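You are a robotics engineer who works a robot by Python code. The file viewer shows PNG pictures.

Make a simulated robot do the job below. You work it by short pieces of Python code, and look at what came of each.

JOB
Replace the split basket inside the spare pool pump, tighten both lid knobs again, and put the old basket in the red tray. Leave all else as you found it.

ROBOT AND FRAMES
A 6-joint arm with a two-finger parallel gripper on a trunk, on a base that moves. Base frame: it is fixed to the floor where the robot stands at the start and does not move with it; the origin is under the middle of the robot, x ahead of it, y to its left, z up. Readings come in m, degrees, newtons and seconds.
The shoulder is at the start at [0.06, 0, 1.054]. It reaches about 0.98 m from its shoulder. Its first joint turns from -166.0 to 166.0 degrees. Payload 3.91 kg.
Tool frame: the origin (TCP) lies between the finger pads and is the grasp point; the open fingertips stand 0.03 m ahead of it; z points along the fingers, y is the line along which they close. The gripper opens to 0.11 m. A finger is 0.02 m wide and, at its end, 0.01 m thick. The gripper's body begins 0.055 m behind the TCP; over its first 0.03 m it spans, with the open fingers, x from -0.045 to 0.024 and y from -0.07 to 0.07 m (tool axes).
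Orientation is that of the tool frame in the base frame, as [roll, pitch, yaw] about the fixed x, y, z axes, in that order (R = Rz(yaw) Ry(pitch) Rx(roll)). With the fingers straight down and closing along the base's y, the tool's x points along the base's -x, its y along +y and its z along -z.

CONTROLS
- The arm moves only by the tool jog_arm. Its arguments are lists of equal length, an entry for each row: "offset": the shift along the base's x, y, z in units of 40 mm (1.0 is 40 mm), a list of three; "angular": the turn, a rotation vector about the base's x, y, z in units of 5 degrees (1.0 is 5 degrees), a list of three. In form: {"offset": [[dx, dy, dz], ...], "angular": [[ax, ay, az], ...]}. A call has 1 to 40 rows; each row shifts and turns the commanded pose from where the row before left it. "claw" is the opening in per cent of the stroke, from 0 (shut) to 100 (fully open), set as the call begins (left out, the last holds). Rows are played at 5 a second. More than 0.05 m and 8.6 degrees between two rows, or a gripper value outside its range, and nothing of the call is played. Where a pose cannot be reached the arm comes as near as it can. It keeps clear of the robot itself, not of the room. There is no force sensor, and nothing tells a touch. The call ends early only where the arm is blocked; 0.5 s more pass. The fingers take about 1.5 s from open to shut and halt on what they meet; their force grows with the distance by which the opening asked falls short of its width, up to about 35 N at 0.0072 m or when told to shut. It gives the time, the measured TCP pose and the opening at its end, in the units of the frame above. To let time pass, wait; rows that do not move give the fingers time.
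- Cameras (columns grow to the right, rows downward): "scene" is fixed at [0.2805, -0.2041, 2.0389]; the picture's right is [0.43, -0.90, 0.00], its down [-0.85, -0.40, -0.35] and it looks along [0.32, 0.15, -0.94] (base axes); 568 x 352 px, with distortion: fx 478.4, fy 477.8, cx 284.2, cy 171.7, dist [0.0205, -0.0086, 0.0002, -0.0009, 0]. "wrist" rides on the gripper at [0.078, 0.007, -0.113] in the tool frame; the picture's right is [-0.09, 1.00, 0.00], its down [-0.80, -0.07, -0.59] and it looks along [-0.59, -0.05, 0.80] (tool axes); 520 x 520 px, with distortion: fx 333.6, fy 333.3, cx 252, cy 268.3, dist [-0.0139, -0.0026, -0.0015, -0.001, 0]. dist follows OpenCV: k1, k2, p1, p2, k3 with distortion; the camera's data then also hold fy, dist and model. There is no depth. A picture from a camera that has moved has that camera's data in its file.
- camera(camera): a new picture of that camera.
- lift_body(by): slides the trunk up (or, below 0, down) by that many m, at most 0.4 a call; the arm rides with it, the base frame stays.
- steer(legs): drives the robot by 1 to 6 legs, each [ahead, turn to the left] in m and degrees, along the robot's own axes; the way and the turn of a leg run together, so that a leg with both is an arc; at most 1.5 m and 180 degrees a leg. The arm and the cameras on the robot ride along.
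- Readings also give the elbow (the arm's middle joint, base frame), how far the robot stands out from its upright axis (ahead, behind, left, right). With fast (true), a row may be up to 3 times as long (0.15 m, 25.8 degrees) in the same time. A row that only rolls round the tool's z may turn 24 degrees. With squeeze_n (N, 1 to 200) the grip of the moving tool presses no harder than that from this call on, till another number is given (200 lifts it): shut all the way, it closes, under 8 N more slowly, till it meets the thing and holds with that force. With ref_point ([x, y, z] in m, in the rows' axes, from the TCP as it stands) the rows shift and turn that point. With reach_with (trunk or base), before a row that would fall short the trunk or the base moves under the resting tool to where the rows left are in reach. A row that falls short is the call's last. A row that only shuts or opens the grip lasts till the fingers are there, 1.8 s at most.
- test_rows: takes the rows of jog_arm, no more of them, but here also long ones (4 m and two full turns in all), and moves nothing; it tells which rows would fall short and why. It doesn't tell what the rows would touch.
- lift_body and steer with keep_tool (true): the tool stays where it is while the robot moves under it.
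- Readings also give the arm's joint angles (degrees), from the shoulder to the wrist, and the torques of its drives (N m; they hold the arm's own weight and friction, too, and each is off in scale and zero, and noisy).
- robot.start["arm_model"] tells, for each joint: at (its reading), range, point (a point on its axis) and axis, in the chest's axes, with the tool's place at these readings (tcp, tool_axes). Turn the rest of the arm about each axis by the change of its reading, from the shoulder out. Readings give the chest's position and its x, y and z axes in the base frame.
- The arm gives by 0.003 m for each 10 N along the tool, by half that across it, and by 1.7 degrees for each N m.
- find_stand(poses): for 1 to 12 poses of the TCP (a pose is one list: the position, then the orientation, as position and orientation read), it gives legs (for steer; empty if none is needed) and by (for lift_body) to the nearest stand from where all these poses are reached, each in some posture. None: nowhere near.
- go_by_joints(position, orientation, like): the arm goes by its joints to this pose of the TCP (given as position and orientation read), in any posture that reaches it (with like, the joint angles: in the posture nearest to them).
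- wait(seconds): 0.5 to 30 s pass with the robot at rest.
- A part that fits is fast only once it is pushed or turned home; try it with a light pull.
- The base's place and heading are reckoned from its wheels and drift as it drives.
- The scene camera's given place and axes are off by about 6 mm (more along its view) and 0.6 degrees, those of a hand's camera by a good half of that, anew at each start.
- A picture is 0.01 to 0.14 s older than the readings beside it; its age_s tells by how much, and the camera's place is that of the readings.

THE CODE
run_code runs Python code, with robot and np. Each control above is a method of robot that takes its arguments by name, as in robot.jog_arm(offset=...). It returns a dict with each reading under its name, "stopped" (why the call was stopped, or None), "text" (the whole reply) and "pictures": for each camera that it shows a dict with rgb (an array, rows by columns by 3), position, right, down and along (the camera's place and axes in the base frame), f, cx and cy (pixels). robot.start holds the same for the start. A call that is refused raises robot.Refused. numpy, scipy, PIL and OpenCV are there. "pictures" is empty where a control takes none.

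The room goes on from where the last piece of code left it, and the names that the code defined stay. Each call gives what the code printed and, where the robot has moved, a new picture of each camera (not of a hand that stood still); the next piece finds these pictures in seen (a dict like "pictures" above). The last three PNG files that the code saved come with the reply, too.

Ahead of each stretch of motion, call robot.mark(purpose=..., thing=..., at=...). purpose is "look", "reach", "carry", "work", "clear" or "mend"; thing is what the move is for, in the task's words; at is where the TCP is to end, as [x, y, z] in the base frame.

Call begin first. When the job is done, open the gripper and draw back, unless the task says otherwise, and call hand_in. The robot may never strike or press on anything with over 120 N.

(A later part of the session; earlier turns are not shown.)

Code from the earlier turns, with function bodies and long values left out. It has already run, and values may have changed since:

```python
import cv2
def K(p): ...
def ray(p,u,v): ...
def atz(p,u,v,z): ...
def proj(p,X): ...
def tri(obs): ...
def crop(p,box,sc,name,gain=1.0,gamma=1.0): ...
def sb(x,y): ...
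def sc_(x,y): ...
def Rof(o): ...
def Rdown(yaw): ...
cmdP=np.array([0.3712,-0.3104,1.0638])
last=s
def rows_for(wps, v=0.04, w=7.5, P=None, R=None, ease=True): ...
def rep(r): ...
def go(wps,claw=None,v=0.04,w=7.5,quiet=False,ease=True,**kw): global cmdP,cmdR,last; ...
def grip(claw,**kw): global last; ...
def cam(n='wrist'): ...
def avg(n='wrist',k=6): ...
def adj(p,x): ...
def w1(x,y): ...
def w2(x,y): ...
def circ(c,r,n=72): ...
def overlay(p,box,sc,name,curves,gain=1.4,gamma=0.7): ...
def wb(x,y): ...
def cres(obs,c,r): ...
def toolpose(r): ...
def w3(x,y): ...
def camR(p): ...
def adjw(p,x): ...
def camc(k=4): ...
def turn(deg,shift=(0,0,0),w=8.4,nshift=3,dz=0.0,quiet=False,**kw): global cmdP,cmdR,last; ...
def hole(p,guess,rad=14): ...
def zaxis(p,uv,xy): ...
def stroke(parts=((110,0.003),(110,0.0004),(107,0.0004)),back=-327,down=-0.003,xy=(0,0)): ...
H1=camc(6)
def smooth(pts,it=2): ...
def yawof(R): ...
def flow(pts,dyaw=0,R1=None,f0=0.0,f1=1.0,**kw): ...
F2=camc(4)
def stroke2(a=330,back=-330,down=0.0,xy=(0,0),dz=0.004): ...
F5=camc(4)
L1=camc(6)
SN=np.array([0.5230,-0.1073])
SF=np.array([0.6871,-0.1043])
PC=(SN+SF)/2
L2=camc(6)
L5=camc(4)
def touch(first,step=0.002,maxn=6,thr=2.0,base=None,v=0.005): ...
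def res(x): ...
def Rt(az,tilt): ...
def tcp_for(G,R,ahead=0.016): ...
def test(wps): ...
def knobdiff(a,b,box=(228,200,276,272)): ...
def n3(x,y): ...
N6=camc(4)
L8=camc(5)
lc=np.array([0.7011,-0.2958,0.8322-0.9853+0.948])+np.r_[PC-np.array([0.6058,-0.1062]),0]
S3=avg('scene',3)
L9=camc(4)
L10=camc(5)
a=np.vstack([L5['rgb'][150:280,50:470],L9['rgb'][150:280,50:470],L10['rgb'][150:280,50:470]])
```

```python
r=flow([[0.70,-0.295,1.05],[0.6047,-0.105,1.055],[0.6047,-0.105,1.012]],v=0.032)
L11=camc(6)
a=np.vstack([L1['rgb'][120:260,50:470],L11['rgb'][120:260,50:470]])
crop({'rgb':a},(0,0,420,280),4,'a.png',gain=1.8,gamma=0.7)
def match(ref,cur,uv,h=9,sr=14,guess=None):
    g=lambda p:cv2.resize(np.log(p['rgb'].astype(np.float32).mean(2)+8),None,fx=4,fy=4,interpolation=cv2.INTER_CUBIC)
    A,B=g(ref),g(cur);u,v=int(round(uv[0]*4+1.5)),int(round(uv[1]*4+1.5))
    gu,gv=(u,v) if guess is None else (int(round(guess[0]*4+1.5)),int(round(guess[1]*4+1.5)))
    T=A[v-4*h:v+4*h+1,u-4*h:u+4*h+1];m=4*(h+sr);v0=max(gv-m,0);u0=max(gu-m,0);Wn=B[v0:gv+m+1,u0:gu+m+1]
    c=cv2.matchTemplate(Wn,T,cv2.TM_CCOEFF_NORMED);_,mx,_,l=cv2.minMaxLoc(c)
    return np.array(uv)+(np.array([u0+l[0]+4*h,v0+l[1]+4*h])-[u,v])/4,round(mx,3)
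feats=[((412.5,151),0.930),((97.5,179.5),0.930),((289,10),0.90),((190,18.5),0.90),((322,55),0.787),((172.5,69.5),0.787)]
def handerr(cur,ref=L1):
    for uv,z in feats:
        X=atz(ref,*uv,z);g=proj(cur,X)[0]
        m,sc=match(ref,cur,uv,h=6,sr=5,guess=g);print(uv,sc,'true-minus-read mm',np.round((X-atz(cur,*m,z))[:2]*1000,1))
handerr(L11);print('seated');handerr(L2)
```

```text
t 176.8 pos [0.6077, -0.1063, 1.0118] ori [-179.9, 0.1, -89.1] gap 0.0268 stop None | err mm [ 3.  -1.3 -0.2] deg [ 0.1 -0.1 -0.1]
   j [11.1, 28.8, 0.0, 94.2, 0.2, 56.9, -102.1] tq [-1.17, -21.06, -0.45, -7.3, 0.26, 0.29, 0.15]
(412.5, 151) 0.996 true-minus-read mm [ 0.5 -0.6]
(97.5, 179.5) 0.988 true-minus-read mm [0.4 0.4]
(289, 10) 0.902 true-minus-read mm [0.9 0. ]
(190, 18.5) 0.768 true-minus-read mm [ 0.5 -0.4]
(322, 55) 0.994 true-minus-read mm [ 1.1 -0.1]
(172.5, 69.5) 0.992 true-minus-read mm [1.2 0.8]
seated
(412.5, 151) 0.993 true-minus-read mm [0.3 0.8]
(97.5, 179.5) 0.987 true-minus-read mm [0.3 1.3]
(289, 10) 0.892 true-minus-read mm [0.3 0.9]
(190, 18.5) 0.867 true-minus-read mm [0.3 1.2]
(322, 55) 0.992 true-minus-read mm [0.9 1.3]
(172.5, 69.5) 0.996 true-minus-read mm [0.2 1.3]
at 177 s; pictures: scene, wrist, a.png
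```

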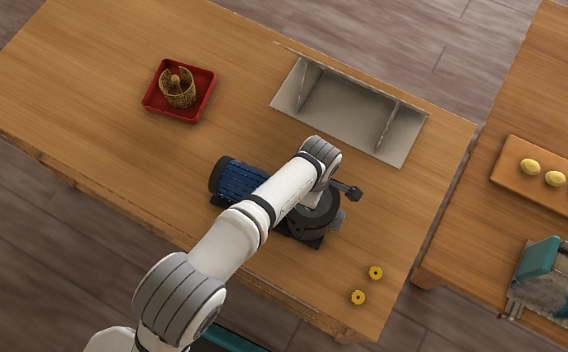

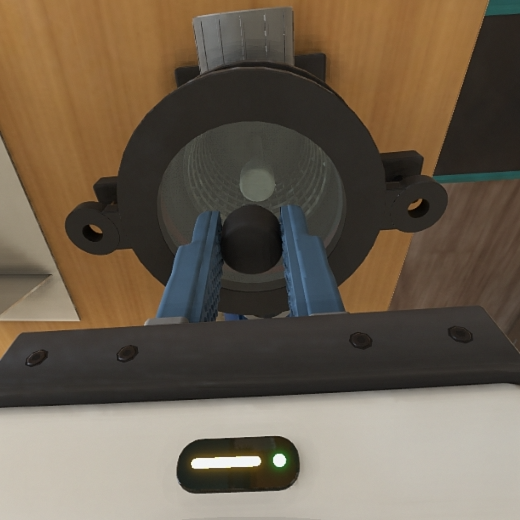

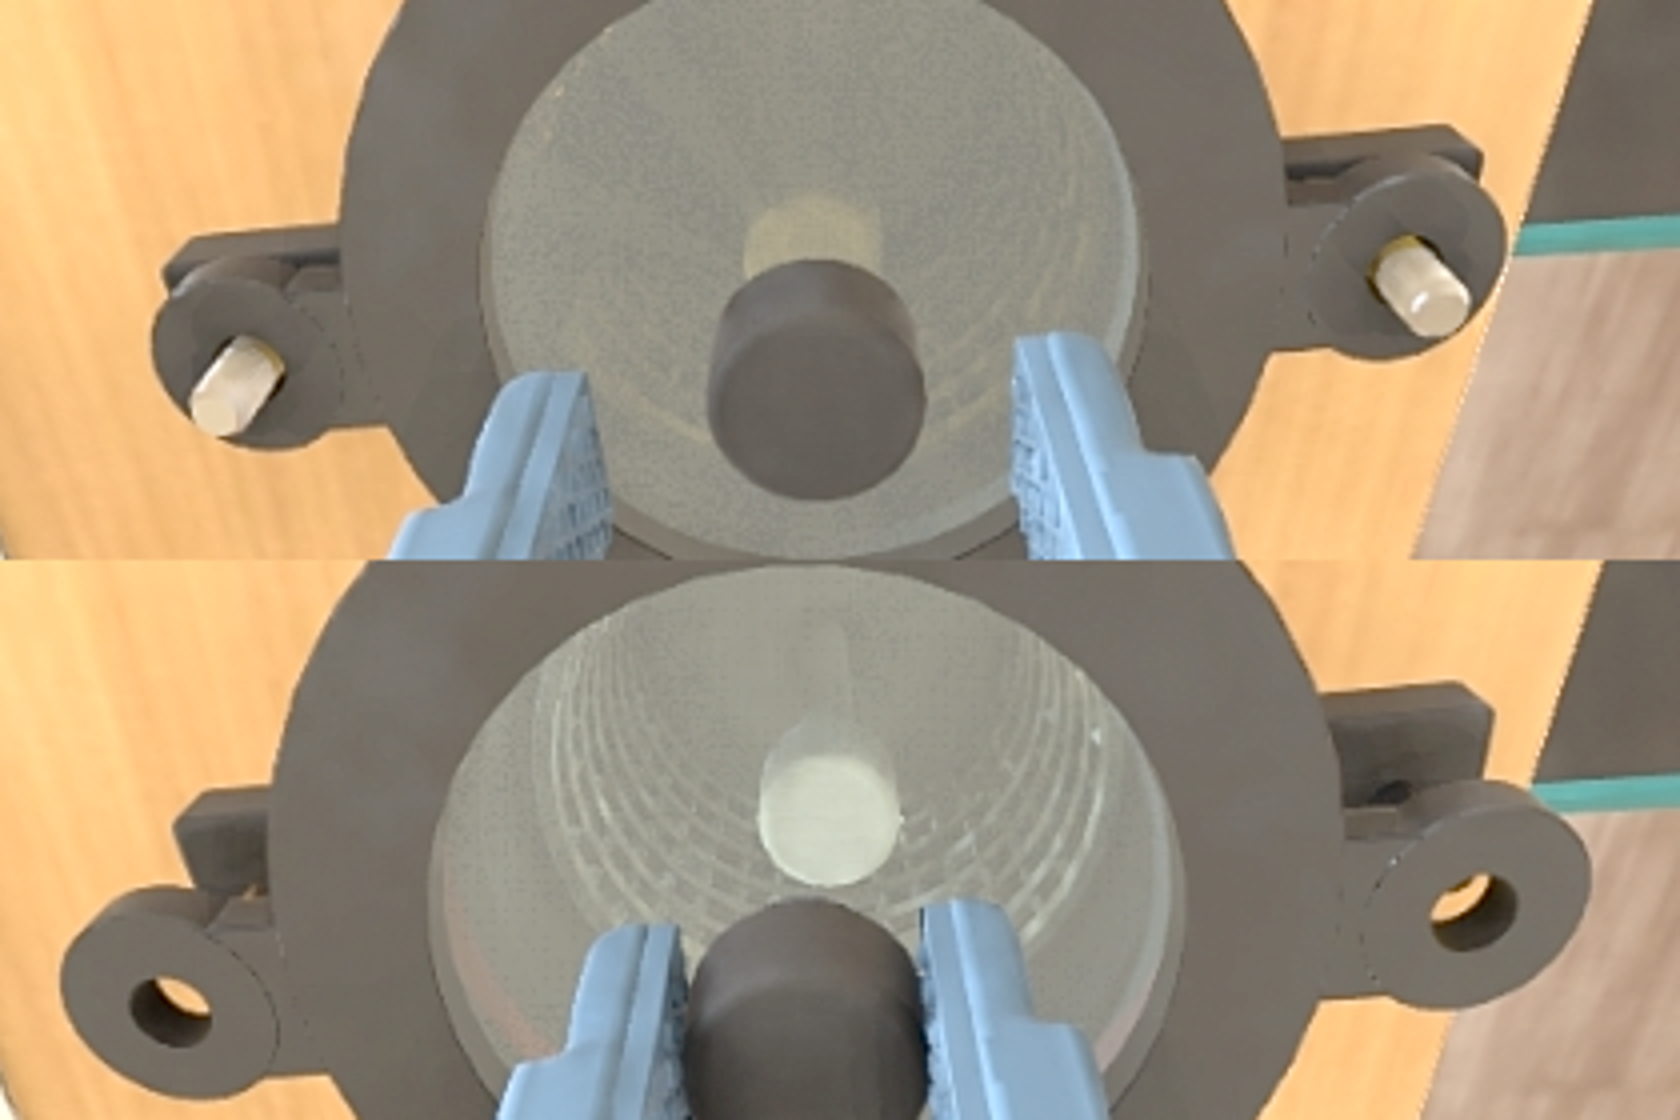

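```python
q=lambda x,y:(50+x/4-.38,120+y/4-.38)
sl=tri([(L1,*q(215,412)),(L2,50+129/4-.38,130+471/4-.38)]);sr_=tri([(L1,*q(1440,313)),(L2,50+1534/4-.38,130+365/4-.38)]);print(sl,sr_)
for zt in(0.960,0.962): print(zt,atz(L1,*q(215,412),zt),atz(L1,*q(1440,313),zt))
for ze in(0.973,0.9745): print(ze,atz(L11,*q(170,452),ze)+[0.0006,0,0],atz(L11,*q(1475,351),ze)+[0.0006,0,0])
r=go([(cmdP+[-0.0021,0.0003,-0.001],None)],v=0.003,ease=False)
L12=camc(5);handerr(L12)
```

```text
(array([ 0.6872, -0.1038,  0.9611]), [0.00037624400232769487, 0.0003762440023277859]) (array([ 0.5267, -0.1103,  0.9668]), [0.0003842708014705102, 0.0003842708014705613])
0.96 [ 0.6876 -0.1029  0.96  ] [ 0.5237 -0.1067  0.96  ]
0.962 [ 0.6865 -0.104   0.962 ] [ 0.5246 -0.1077  0.962 ]
0.973 [ 0.6904 -0.1037  0.973 ] [ 0.526  -0.1066  0.973 ]
0.9745 [ 0.6896 -0.1045  0.9745] [ 0.5268 -0.1074  0.9745]
t 177.2 pos [0.6039, -0.1088, 1.0109] ori [-179.8, 0.1, -89.1] gap 0.0268 stop None | err mm [ 1.3 -4.1 -0.1] deg [ 0.1 -0.2 -0.1]
   j [11.2, 28.4, 0.0, 94.9, 0.2, 56.6, -102.2] tq [-0.73, -20.64, -0.35, -7.18, 0.38, 0.22, 0.12]
(412.5, 151) 0.994 true-minus-read mm [ 2.9 -0.5]
(97.5, 179.5) 0.988 true-minus-read mm [1.7 0.2]
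(289, 10) 0.945 true-minus-read mm [2.5 0.2]
(190, 18.5) 0.768 true-minus-read mm [2.1 0.2]
(322, 55) 0.993 true-minus-read mm [2.8 0.2]
(172.5, 69.5) 0.992 true-minus-read mm [2.6 0.5]
at 177 s; pictures: scene, wrist
```

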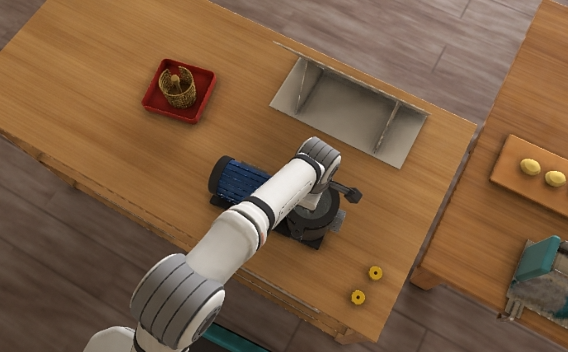

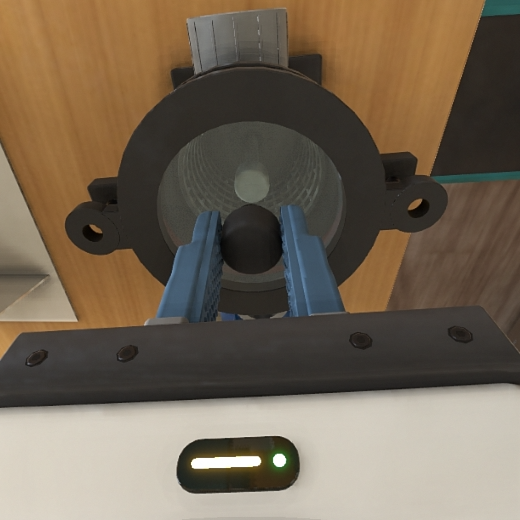

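```python
P1=np.array([0.6053,-0.1073,1.0113]);R1_=Rof([179.8,0.1,-89.1])
M1=camR(L1);tcp_in_cam=M1.T@(P1-L1['position'])
def truetcp(cur,ref=L1,show=True):
    E=[]
    for uv,z in feats:
        X=atz(ref,*uv,z);g=proj(cur,X)[0]
        m,sc=match(ref,cur,uv,h=6,sr=6,guess=g)
        if sc>0.97 and z>0.9: E.append(X-atz(cur,*m,z))
    t=cur['position']+camR(cur)@tcp_in_cam
    if show: print('read',t,'true',t+np.mean(E,0),len(E))
    return t+np.mean(E,0)
L13=camc(5)
for p in(L2,L5,L11,L12,L13): 
    try: truetcp(p)
    except Exception as e: print(e)
a=np.vstack([L11['rgb'][120:260,50:470],L13['rgb'][120:260,50:470]])
crop({'rgb':a},(0,0,420,280),4,'a.png',gain=1.8,gamma=0.7)
```

```text
read [ 0.6051 -0.107   0.9854] true [ 0.6054 -0.1059  0.9854] 2
read [ 0.6052 -0.1061  1.0285] true [ 0.6049 -0.1062  1.0285] 2
read [ 0.6063 -0.1068  1.0119] true [ 0.6068 -0.1069  1.0119] 2
read [ 0.6009 -0.1075  1.012 ] true [ 0.6032 -0.1076  1.012 ] 2
read [ 0.6009 -0.1075  1.012 ] true [ 0.6031 -0.1076  1.012 ] 2
at 177 s; pictures: a.png
```

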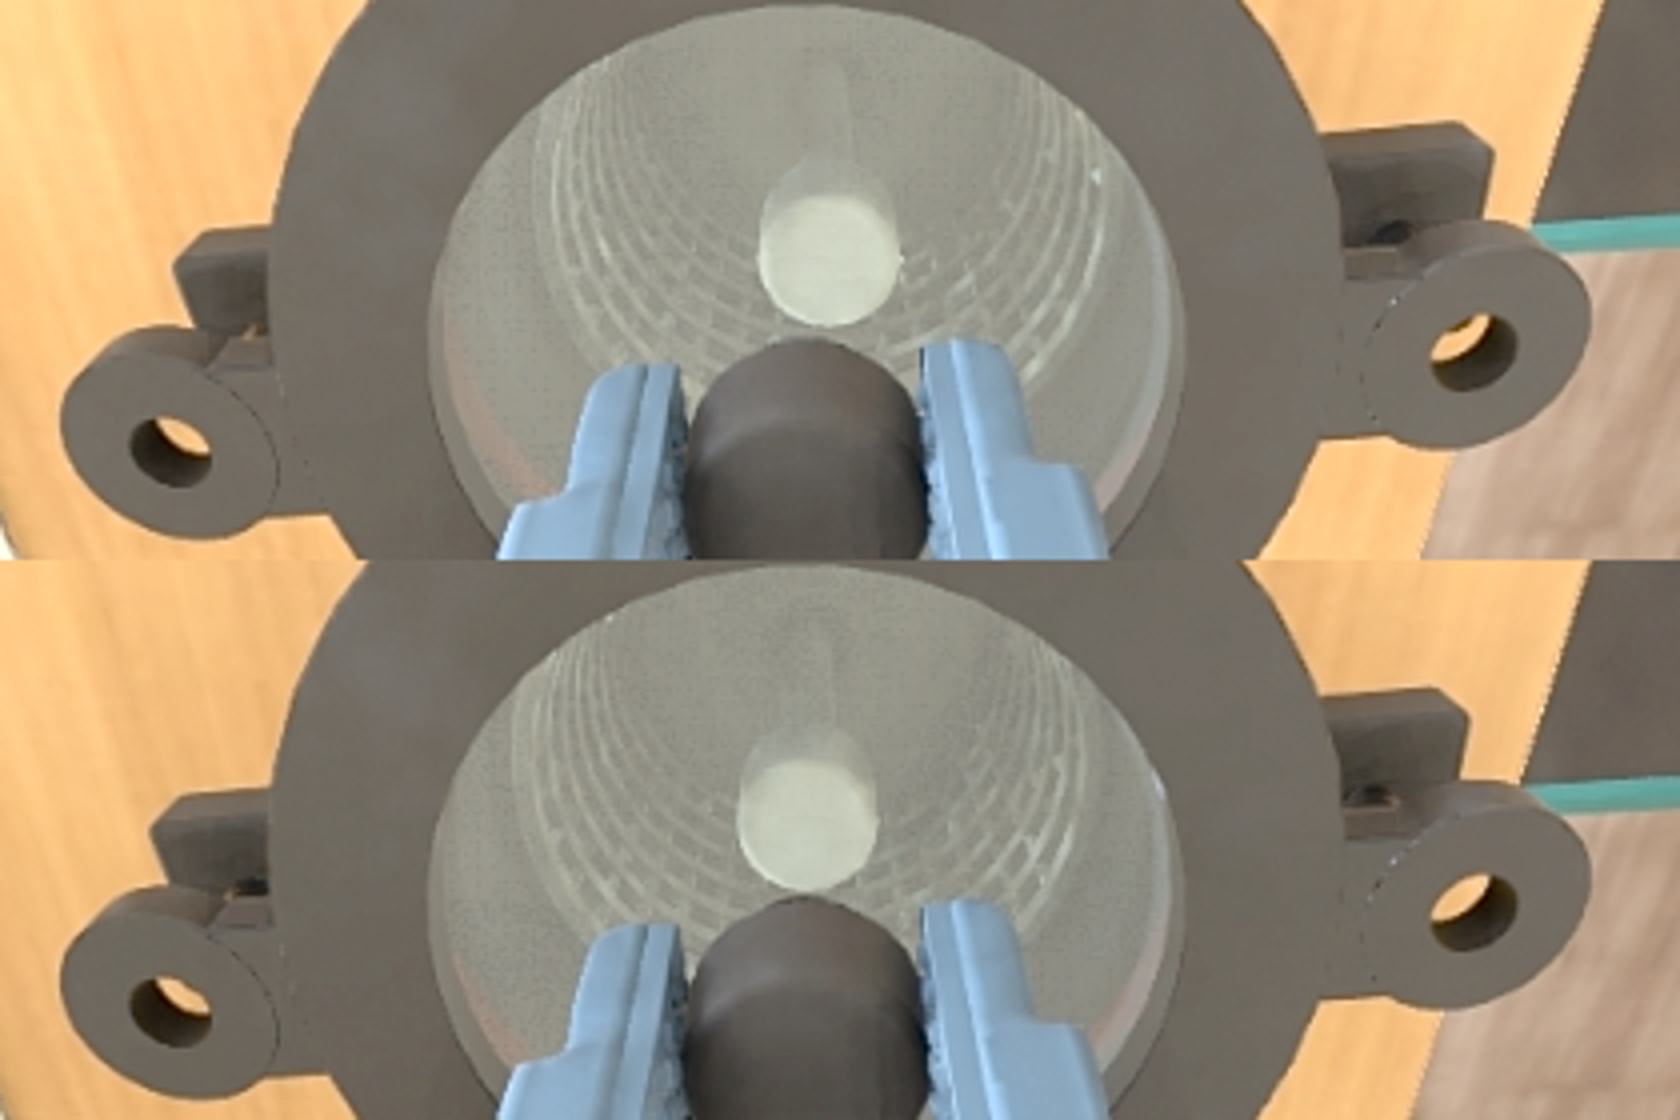

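```python
r=go([(cmdP+[0.0004,0.0004,-0.009],None)],v=0.003,ease=False)
L14=camc(5)
a=np.vstack([L13['rgb'][120:260,50:470],L14['rgb'][120:260,50:470]])
crop({'rgb':a},(0,0,420,280),4,'a.png',gain=1.8,gamma=0.7)
```

```text
t 178.3 pos [0.6048, -0.1066, 1.003] ori [-179.8, 0.1, -89.1] gap 0.0268 stop None | err mm [ 1.8 -2.3  1. ] deg [ 0.1 -0.2 -0.1]
   j [11.1, 29.1, 0.0, 95.2, 0.2, 55.5, -102.1] tq [-1.18, -20.71, -0.27, -6.91, 0.36, 0.23, 0.17]
at 178 s; pictures: scene, wrist, a.png
```

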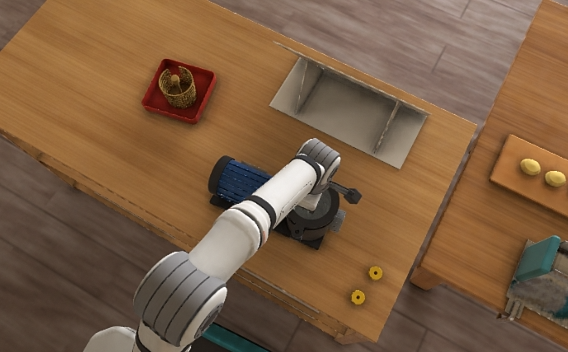

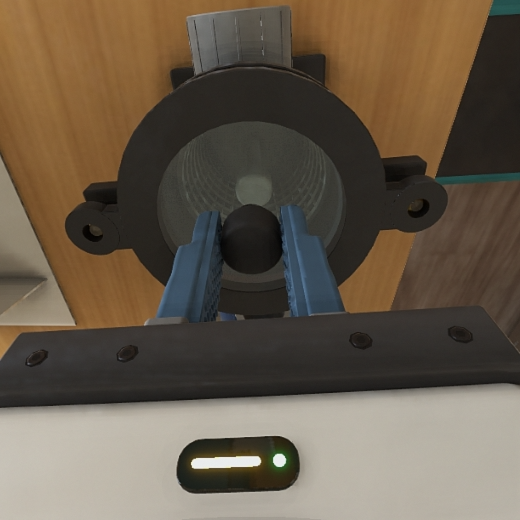

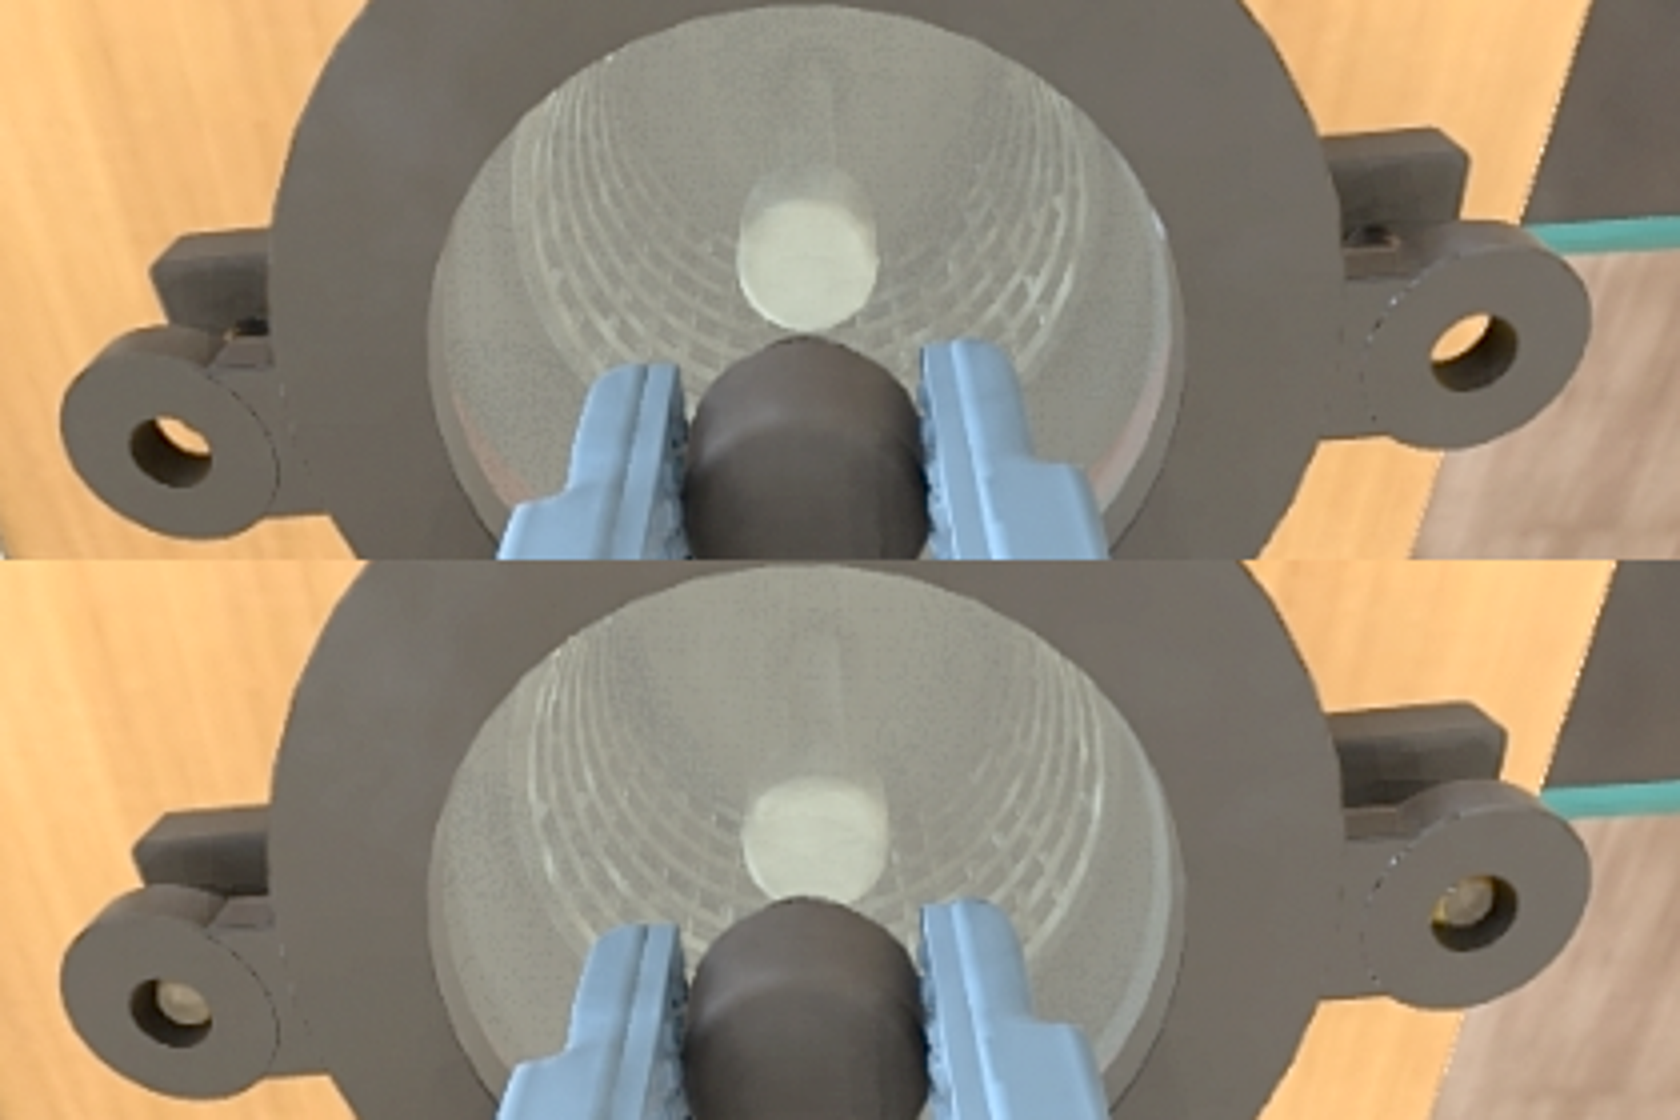

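```python
robot.mark(purpose='work',thing='pump lid',at=[0.605,-0.106,0.985])
r=go([(cmdP+[0,0.0003,-0.021],None)],v=0.004,ease=False)
L15=camc(5)
a=np.vstack([L2['rgb'][140:280,50:470],L15['rgb'][140:280,50:470]])
crop({'rgb':a},(0,0,420,280),4,'a.png',gain=1.8,gamma=0.7)
```

```text
t 179.9 pos [0.6048, -0.1055, 0.9848] ori [-179.9, 0.1, -89.1] gap 0.0268 stop None | err mm [ 1.8 -1.5  3.8] deg [ 0.1 -0.1 -0.1]
   j [11.0, 30.3, 0.0, 96.3, 0.1, 53.3, -102.0] tq [-0.93, -15.62, -0.33, -4.53, 0.36, 0.13, 0.08]
at 180 s; pictures: scene, wrist, a.png
```

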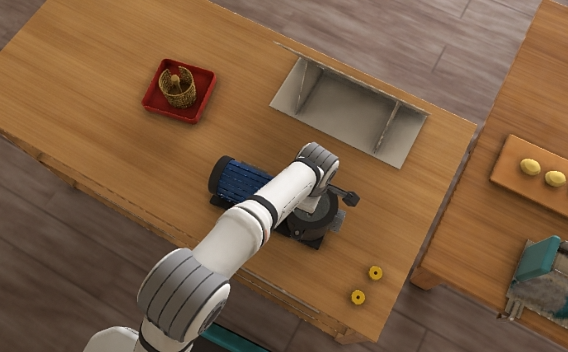

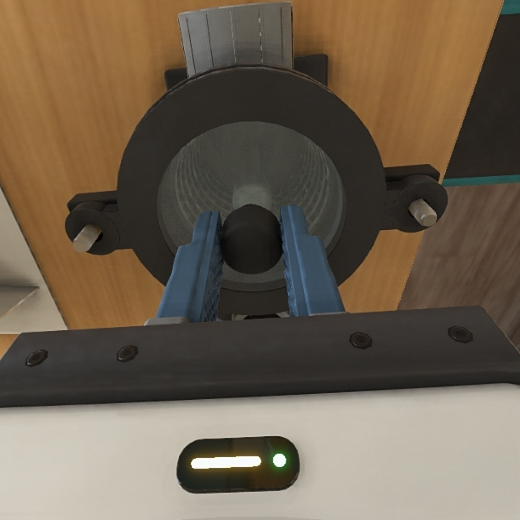

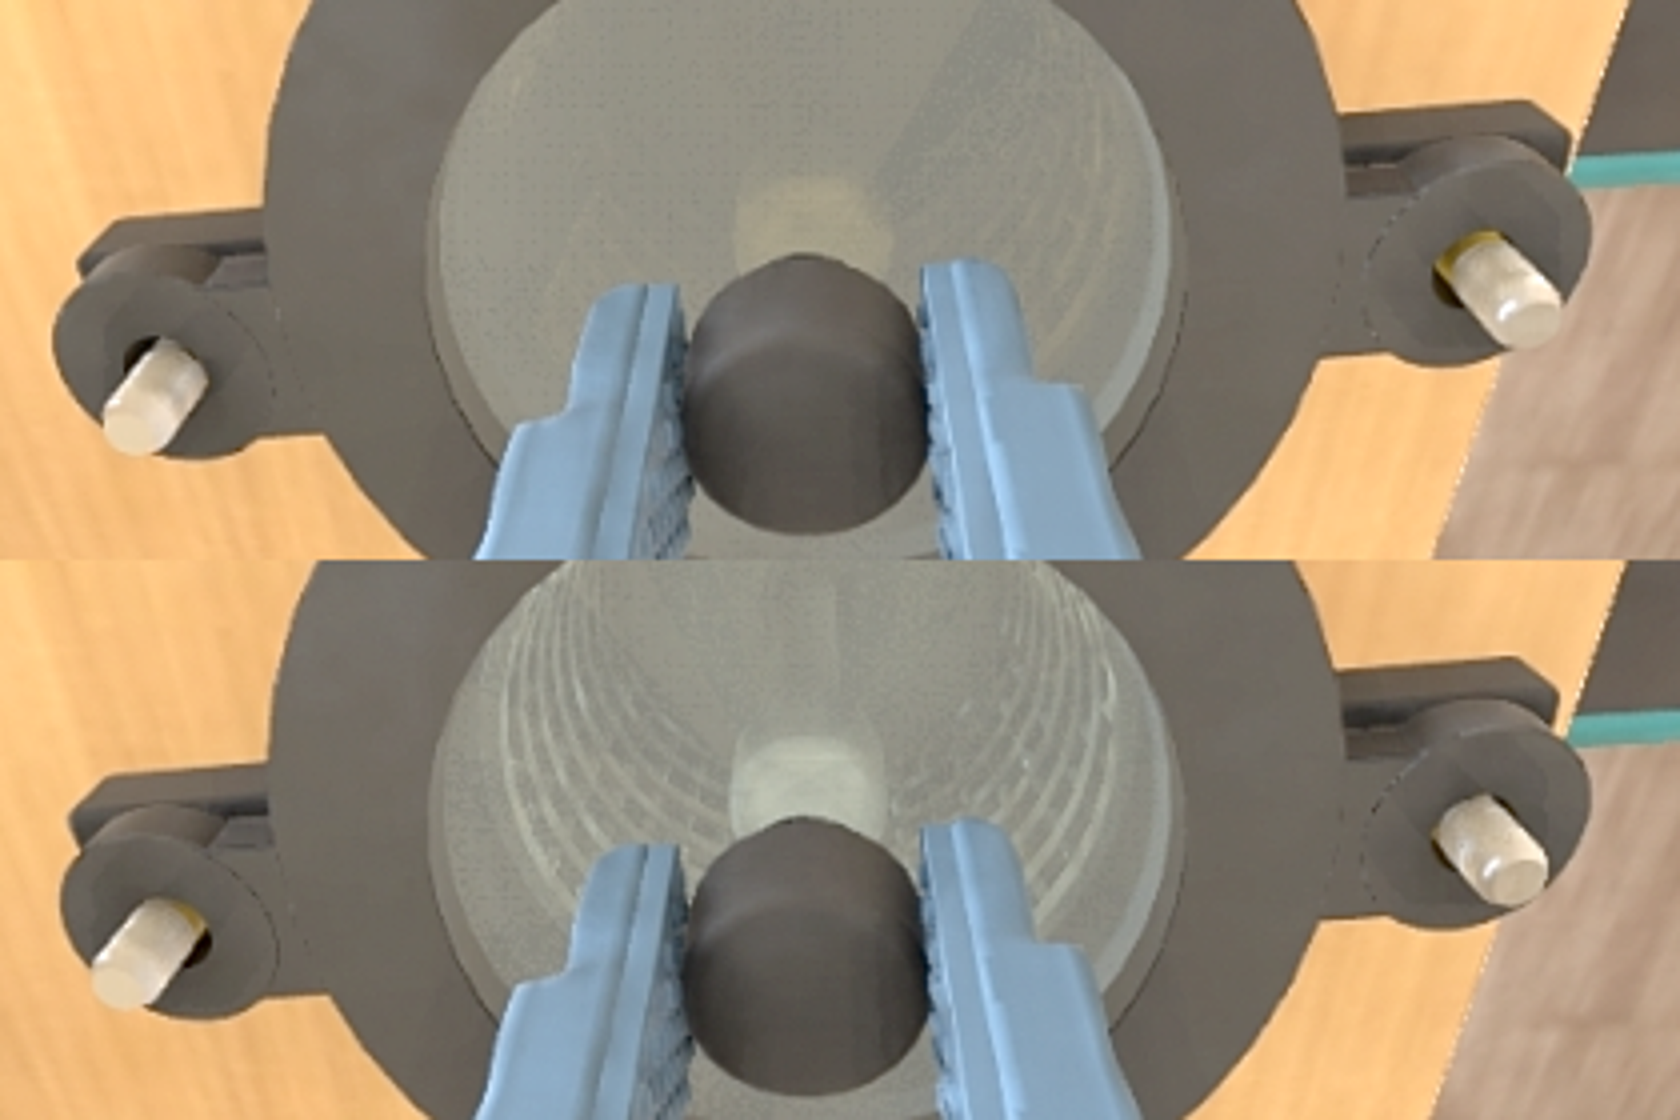

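```python
robot.mark(purpose='clear',thing='pump lid',at=[0.605,-0.106,1.03])
grip(42)
robot.mark(purpose='reach',thing='far lid knob',at=[0.547,-0.3175,0.817])
r=flow([cmdP+[0,0,0.075],[0.5455,-0.3165,1.04],[0.5455,-0.3165,0.846]],dyaw=-1)
K1=camc(5);h=hole(K1,(251,218));print(h,atz(K1,*h[0],0.8055))
crop(K1,(150,130,480,300),4,'a.png')
```

```text
t 180.8 pos [0.6043, -0.1048, 0.9813] ori [-179.9, 0.1, -89.1] gap 0.0457 stop None | err mm [ 1.3 -0.8  0.3] deg [ 0.1 -0.1 -0.1]
   j [11.0, 30.6, 0.0, 96.5, 0.1, 52.8, -102.0] tq [-1.28, -20.67, -0.37, -6.03, 0.34, 0.25, 0.17]
t 183.6 pos [0.5468, -0.3166, 0.8481] ori [179.9, -0.1, -90.1] gap 0.0457 stop None | err mm [ 1.3 -0.1  2.1] deg [-0.1  0.1 -0.1]
   j [33.0, 45.4, 0.0, 93.8, -0.2, 40.7, -122.7] tq [-0.63, -22.76, -0.36, -5.46, 0.27, 0.28, 0.13]
(array([253.763 , 214.7776]), np.float64(17.375), np.float64(15.75)) [ 0.5461 -0.3178  0.8055]
at 184 s; pictures: scene, wrist, a.png
```

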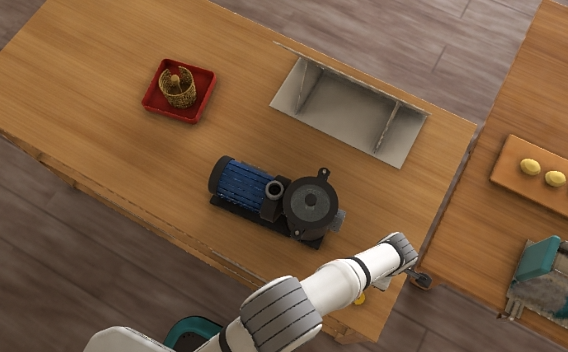

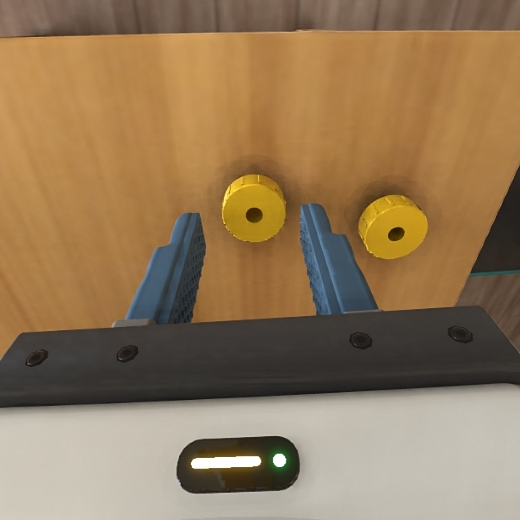

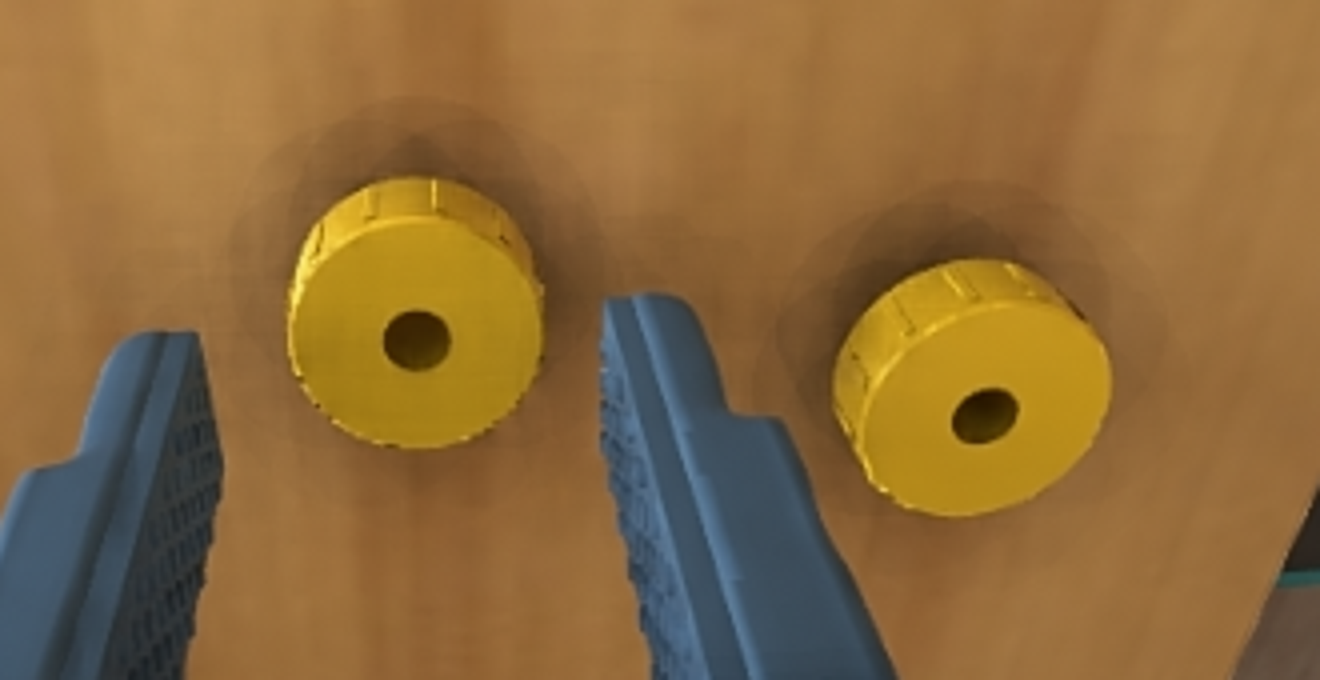

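```python
r=go([([0.5448,-0.3173,0.816],None)],v=0.015)
grip(0)
K2=camc(4);h2=hole(K2,(251,248));print(h2)
robot.mark(purpose='carry',thing='far lid knob',at=[0.687,-0.1043,0.99])
r=go([(cmdP+[0,0,0.015],None)],v=0.006,ease=False)
K3=camc(4);h3=hole(K3,(251,248));print(h3)
if np.linalg.norm(h3[0]-h2[0])<1:
    r=flow([[0.545,-0.317,1.05],[0.6858,-0.1036,1.06],[0.6858,-0.1036,1.031]],dyaw=65,f0=0.1,f1=0.9)
    K4=camc(6);print(hole(K4,(251,248)))
    crop(K4,(180,130,330,290),7,'a.png',gain=1.8,gamma=0.7)
```

```text
t 184.7 pos [0.5468, -0.3182, 0.8159] ori [179.9, -0.1, -90.1] gap 0.0457 stop None | err mm [ 2.  -0.9 -0.1] deg [-0.1  0.1 -0.1]
   j [33.2, 48.4, 0.0, 93.8, -0.3, 37.7, -122.9] tq [-0.81, -23.77, -0.39, -4.72, 0.32, 0.11, 0.15]
t 185.7 pos [0.5469, -0.3183, 0.8163] ori [179.9, -0.1, -90.1] gap 0.0305 stop None | err mm [ 2.1 -1.   0.3] deg [-0.1  0.1 -0.1]
   j [33.2, 48.4, 0.0, 93.8, -0.3, 37.8, -122.9] tq [-0.99, -23.75, -0.41, -4.98, 0.34, 0.21, 0.16]
(array([251.181 , 250.2723]), np.float64(20.625), np.float64(17.25))
t 186.6 pos [0.5464, -0.319, 0.8305] ori [179.9, -0.1, -90.1] gap 0.0305 stop None | err mm [ 1.6 -1.7 -0.5] deg [-0.1  0.1 -0.1]
   j [33.2, 46.9, 0.0, 93.9, -0.3, 39.1, -122.9] tq [-1.45, -22.86, -0.39, -5.53, 0.26, 0.27, 0.17]
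(array([248.9679, 251.9707]), np.float64(25.125), np.float64(21.0))
at 187 s; pictures: scene, wrist
```

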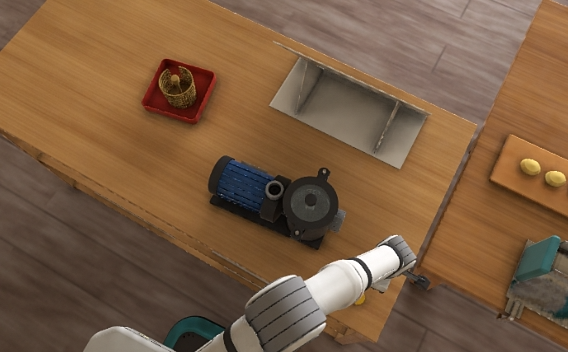

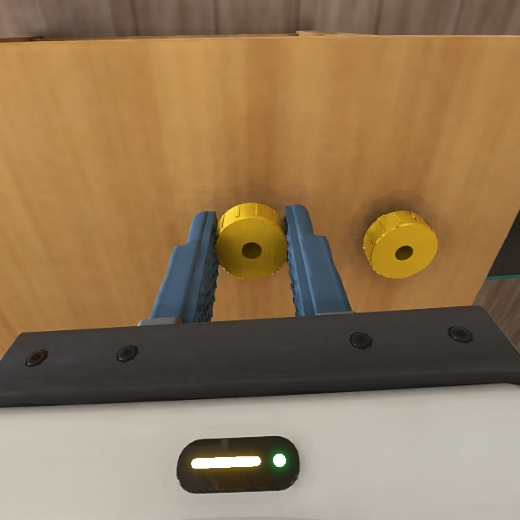

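```python
def hole(p,guess,rad=14,fr=0.5):
    a=p['rgb'].astype(float);g=a[...,0]+a[...,1]
    u,v=int(round(guess[0])),int(round(guess[1]));sub=g[v-rad:v+rad+1,u-rad:u+rad+1]
    up=cv2.resize(sub,None,fx=8,fy=8,interpolation=cv2.INTER_CUBIC)
    hi=np.percentile(up,60);lo=np.percentile(up,20)
    m=(up<lo+fr*(hi-lo)).astype(np.uint8);n,lab,st,ce=cv2.connectedComponentsWithStats(m)
    i=1+np.argmax(st[1:,4]);return np.array([u-rad+(ce[i,0]+.5)/8-.5,v-rad+(ce[i,1]+.5)/8-.5]),st[i,2]/8,st[i,3]/8
print(hole(K2,(251,249)),hole(K3,(251,249)))
r=flow([[0.545,-0.317,1.05],[0.6858,-0.1036,1.06],[0.6858,-0.1036,1.033]],dyaw=65,f0=0.1,f1=0.9)
K4=camc(6);print(hole(K4,(251,248)))
crop(K4,(180,130,330,290),7,'a.png',gain=1.8,gamma=0.7)
```

```text
(array([251.169 , 250.1604]), np.float64(19.625), np.float64(16.75)) (array([251.1536, 250.1749]), np.float64(19.5), np.float64(16.75))
t 189.7 pos [0.6866, -0.1051, 1.034] ori [-179.8, 0.1, -25.0] gap 0.0305 stop None | err mm [ 0.8 -1.5  1. ] deg [ 0.2  0.  -0. ]
   j [9.6, 38.6, 0.0, 73.4, 0.3, 67.9, -164.6] tq [-1.1, -23.9, -0.34, -7.01, 0.24, 0.11, 0.2]
(array([251.1079, 249.8253]), np.float64(19.75), np.float64(16.625))
at 190 s; pictures: scene, wrist, a.png
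```

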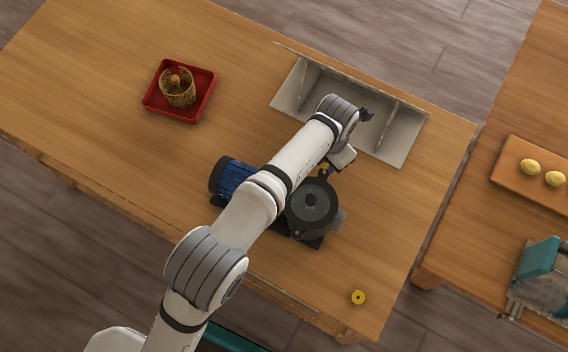

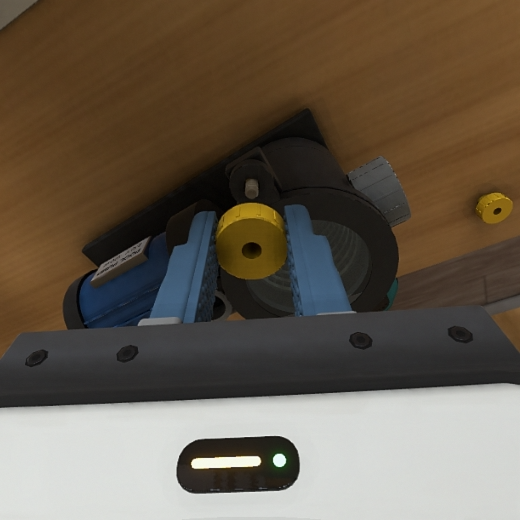

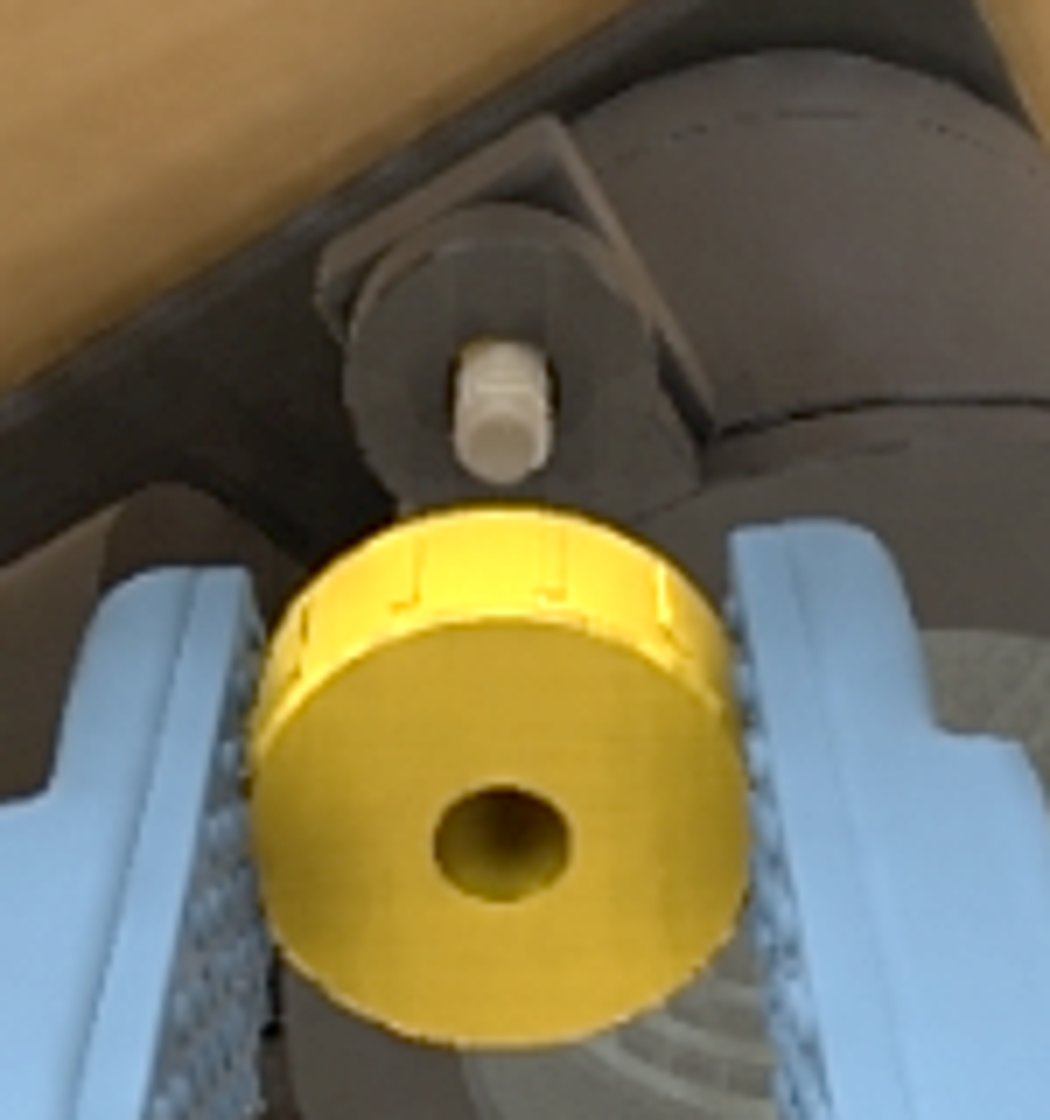

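```python
def align(p,tip,below=0.0105,zt=0.961):
    t=p['position']+camR(p)@tcp_in_cam
    k=atz(p,*hole(p,(251,247))[0],t[2]-below);s_=atz(p,*tip,zt);print('tcp',t,'knob',k,'stud',s_,'shift mm',np.round((s_-k)[:2]*1000,1));return (s_-k)[:2]
sh=align(K4,(180+502/7-.43,130+446/7-.43))
print('refs');align(H1,(170+557/7-.43,110+541/7-.43),0.0125);align(F5,(170+490/6-.42,110+497/6-.42),0.012)
```

```text
tcp [ 0.688  -0.1066  1.0355] knob [ 0.6878 -0.105   1.025 ] stud [ 0.6862 -0.1038  0.961 ] shift mm [-1.6  1.3]
refs
tcp [ 0.5245 -0.1061  1.0408] knob [ 0.5248 -0.1074  1.0283] stud [ 0.5247 -0.1086  0.961 ] shift mm [-0.1 -1.2]
tcp [ 0.6881 -0.107   1.0365] knob [ 0.69   -0.1072  1.0245] stud [ 0.6873 -0.1038  0.961 ] shift mm [-2.6  3.4]
at 190 s; pictures: none, as the robot has not moved
```

```python
c=cmdP+[-0.0007,0.001,0]
r=go([([c[0],c[1],1.003],None)],v=0.012,ease=False)
b=np.array(r['joint torques'])
r=go([([c[0],c[1],0.993],None)],v=0.003,ease=False)
print(np.array(r['joint torques'])-b)
K5=camc(5);print(hole(K5,(251,248)))
a=np.hstack([F2['rgb'][150:300,190:320],K5['rgb'][150:300,190:320]])
crop({'rgb':a},(0,0,260,150),6,'a.png',gain=2.2,gamma=0.7)
```

```text
t 190.6 pos [0.6871, -0.1054, 1.0042] ori [-179.8, 0.1, -25.0] gap 0.0305 stop None | err mm [ 2.  -2.8  1.2] deg [ 0.2  0.  -0. ]
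   j [9.6, 40.0, 0.0, 75.8, 0.3, 64.1, -164.5] tq [-0.87, -23.85, -0.29, -7.21, 0.38, 0.12, 0.11]
t 191.8 pos [0.6873, -0.1045, 0.9929] ori [-179.8, 0.1, -25.0] gap 0.0305 stop None | err mm [ 2.2 -1.9 -0.1] deg [ 0.2  0.  -0. ]
   j [9.5, 40.6, 0.0, 76.4, 0.3, 62.9, -164.5] tq [-1.31, -23.39, -0.26, -7.42, 0.34, 0.27, 0.18]
[-0.44  0.46  0.03 -0.21 -0.04  0.15  0.07]
(array([251.2094, 250.0287]), np.float64(19.5), np.float64(16.75))
at 192 s; pictures: scene, wrist, a.png
```

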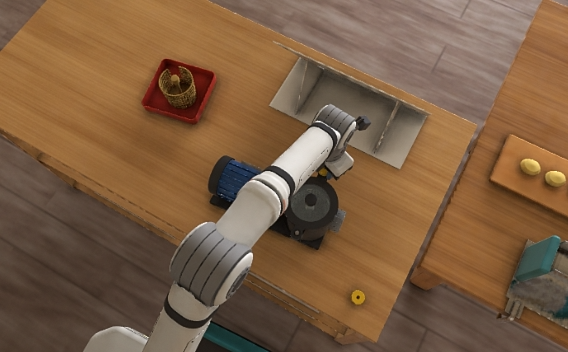

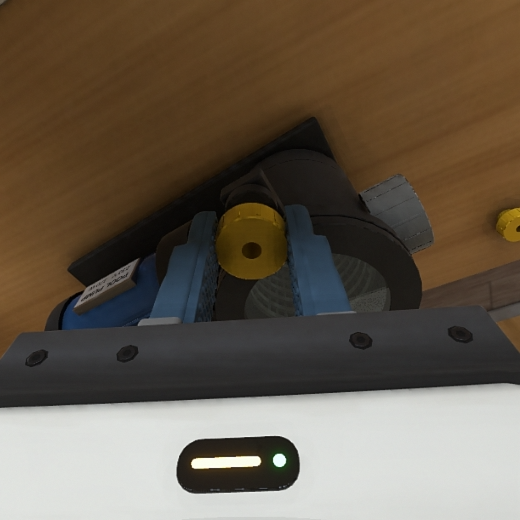

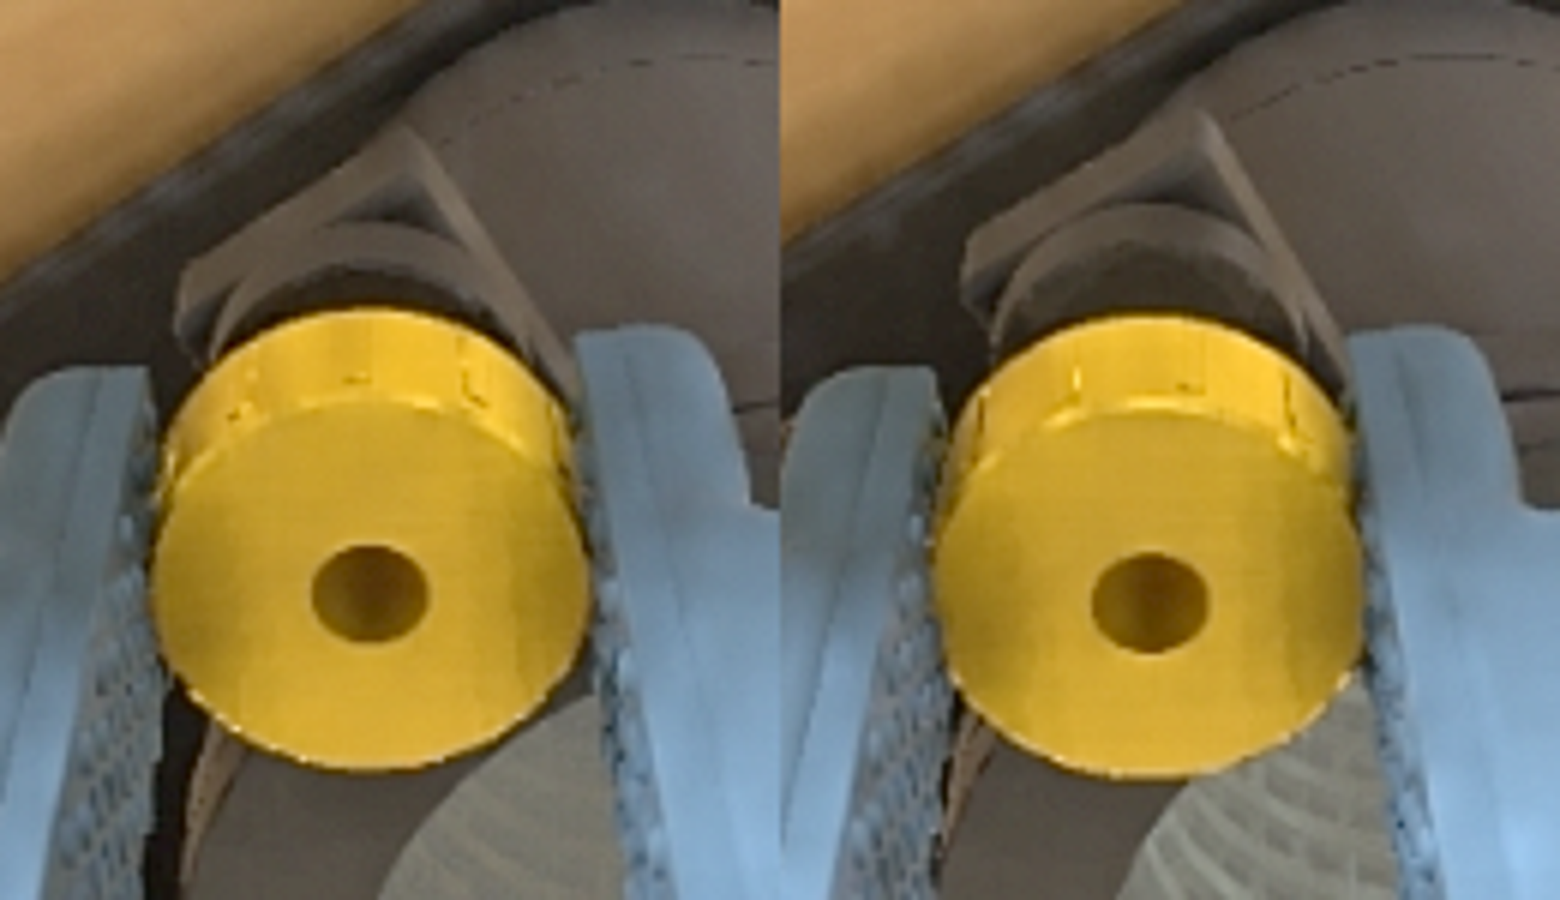

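```python
robot.mark(purpose='work',thing='far lid knob',at=[0.687,-0.1043,0.985])
r=go([(cmdP+[0,0,-0.0055],None)],v=0.003,ease=False)
r=turn(-331,dz=-0.0008,w=13,fast=True)
K6=camc(5);print(hole(K6,(251,248)))
crop(K6,(190,150,320,300),6,'a.png',gain=2.2,gamma=0.7)
```

```text
t 192.3 pos [0.6876, -0.1049, 0.99] ori [-179.8, 0.0, -25.0] gap 0.0304 stop None | err mm [ 2.5 -2.3  2.5] deg [ 0.2 -0.1 -0. ]
   j [9.5, 40.8, 0.0, 76.7, 0.3, 62.4, -164.5] tq [-0.27, -20.64, -0.53, -5.45, 0.29, 0.22, 0.11]
t 197.9 pos [0.6865, -0.1035, 0.99] ori [-179.7, 0.0, 4.0] gap 0.0297 stop None | err mm [ 1.4 -0.9  3.3] deg [0.3 0.  0. ]
   j [9.5, 40.8, 0.0, 76.8, 0.3, 62.4, 166.4] tq [-0.06, -22.07, -0.33, -5.01, 0.16, 0.47, 0.14]
(array([251.0522, 248.7038]), np.float64(19.625), np.float64(16.375))
at 198 s; pictures: scene, wrist, a.png
```

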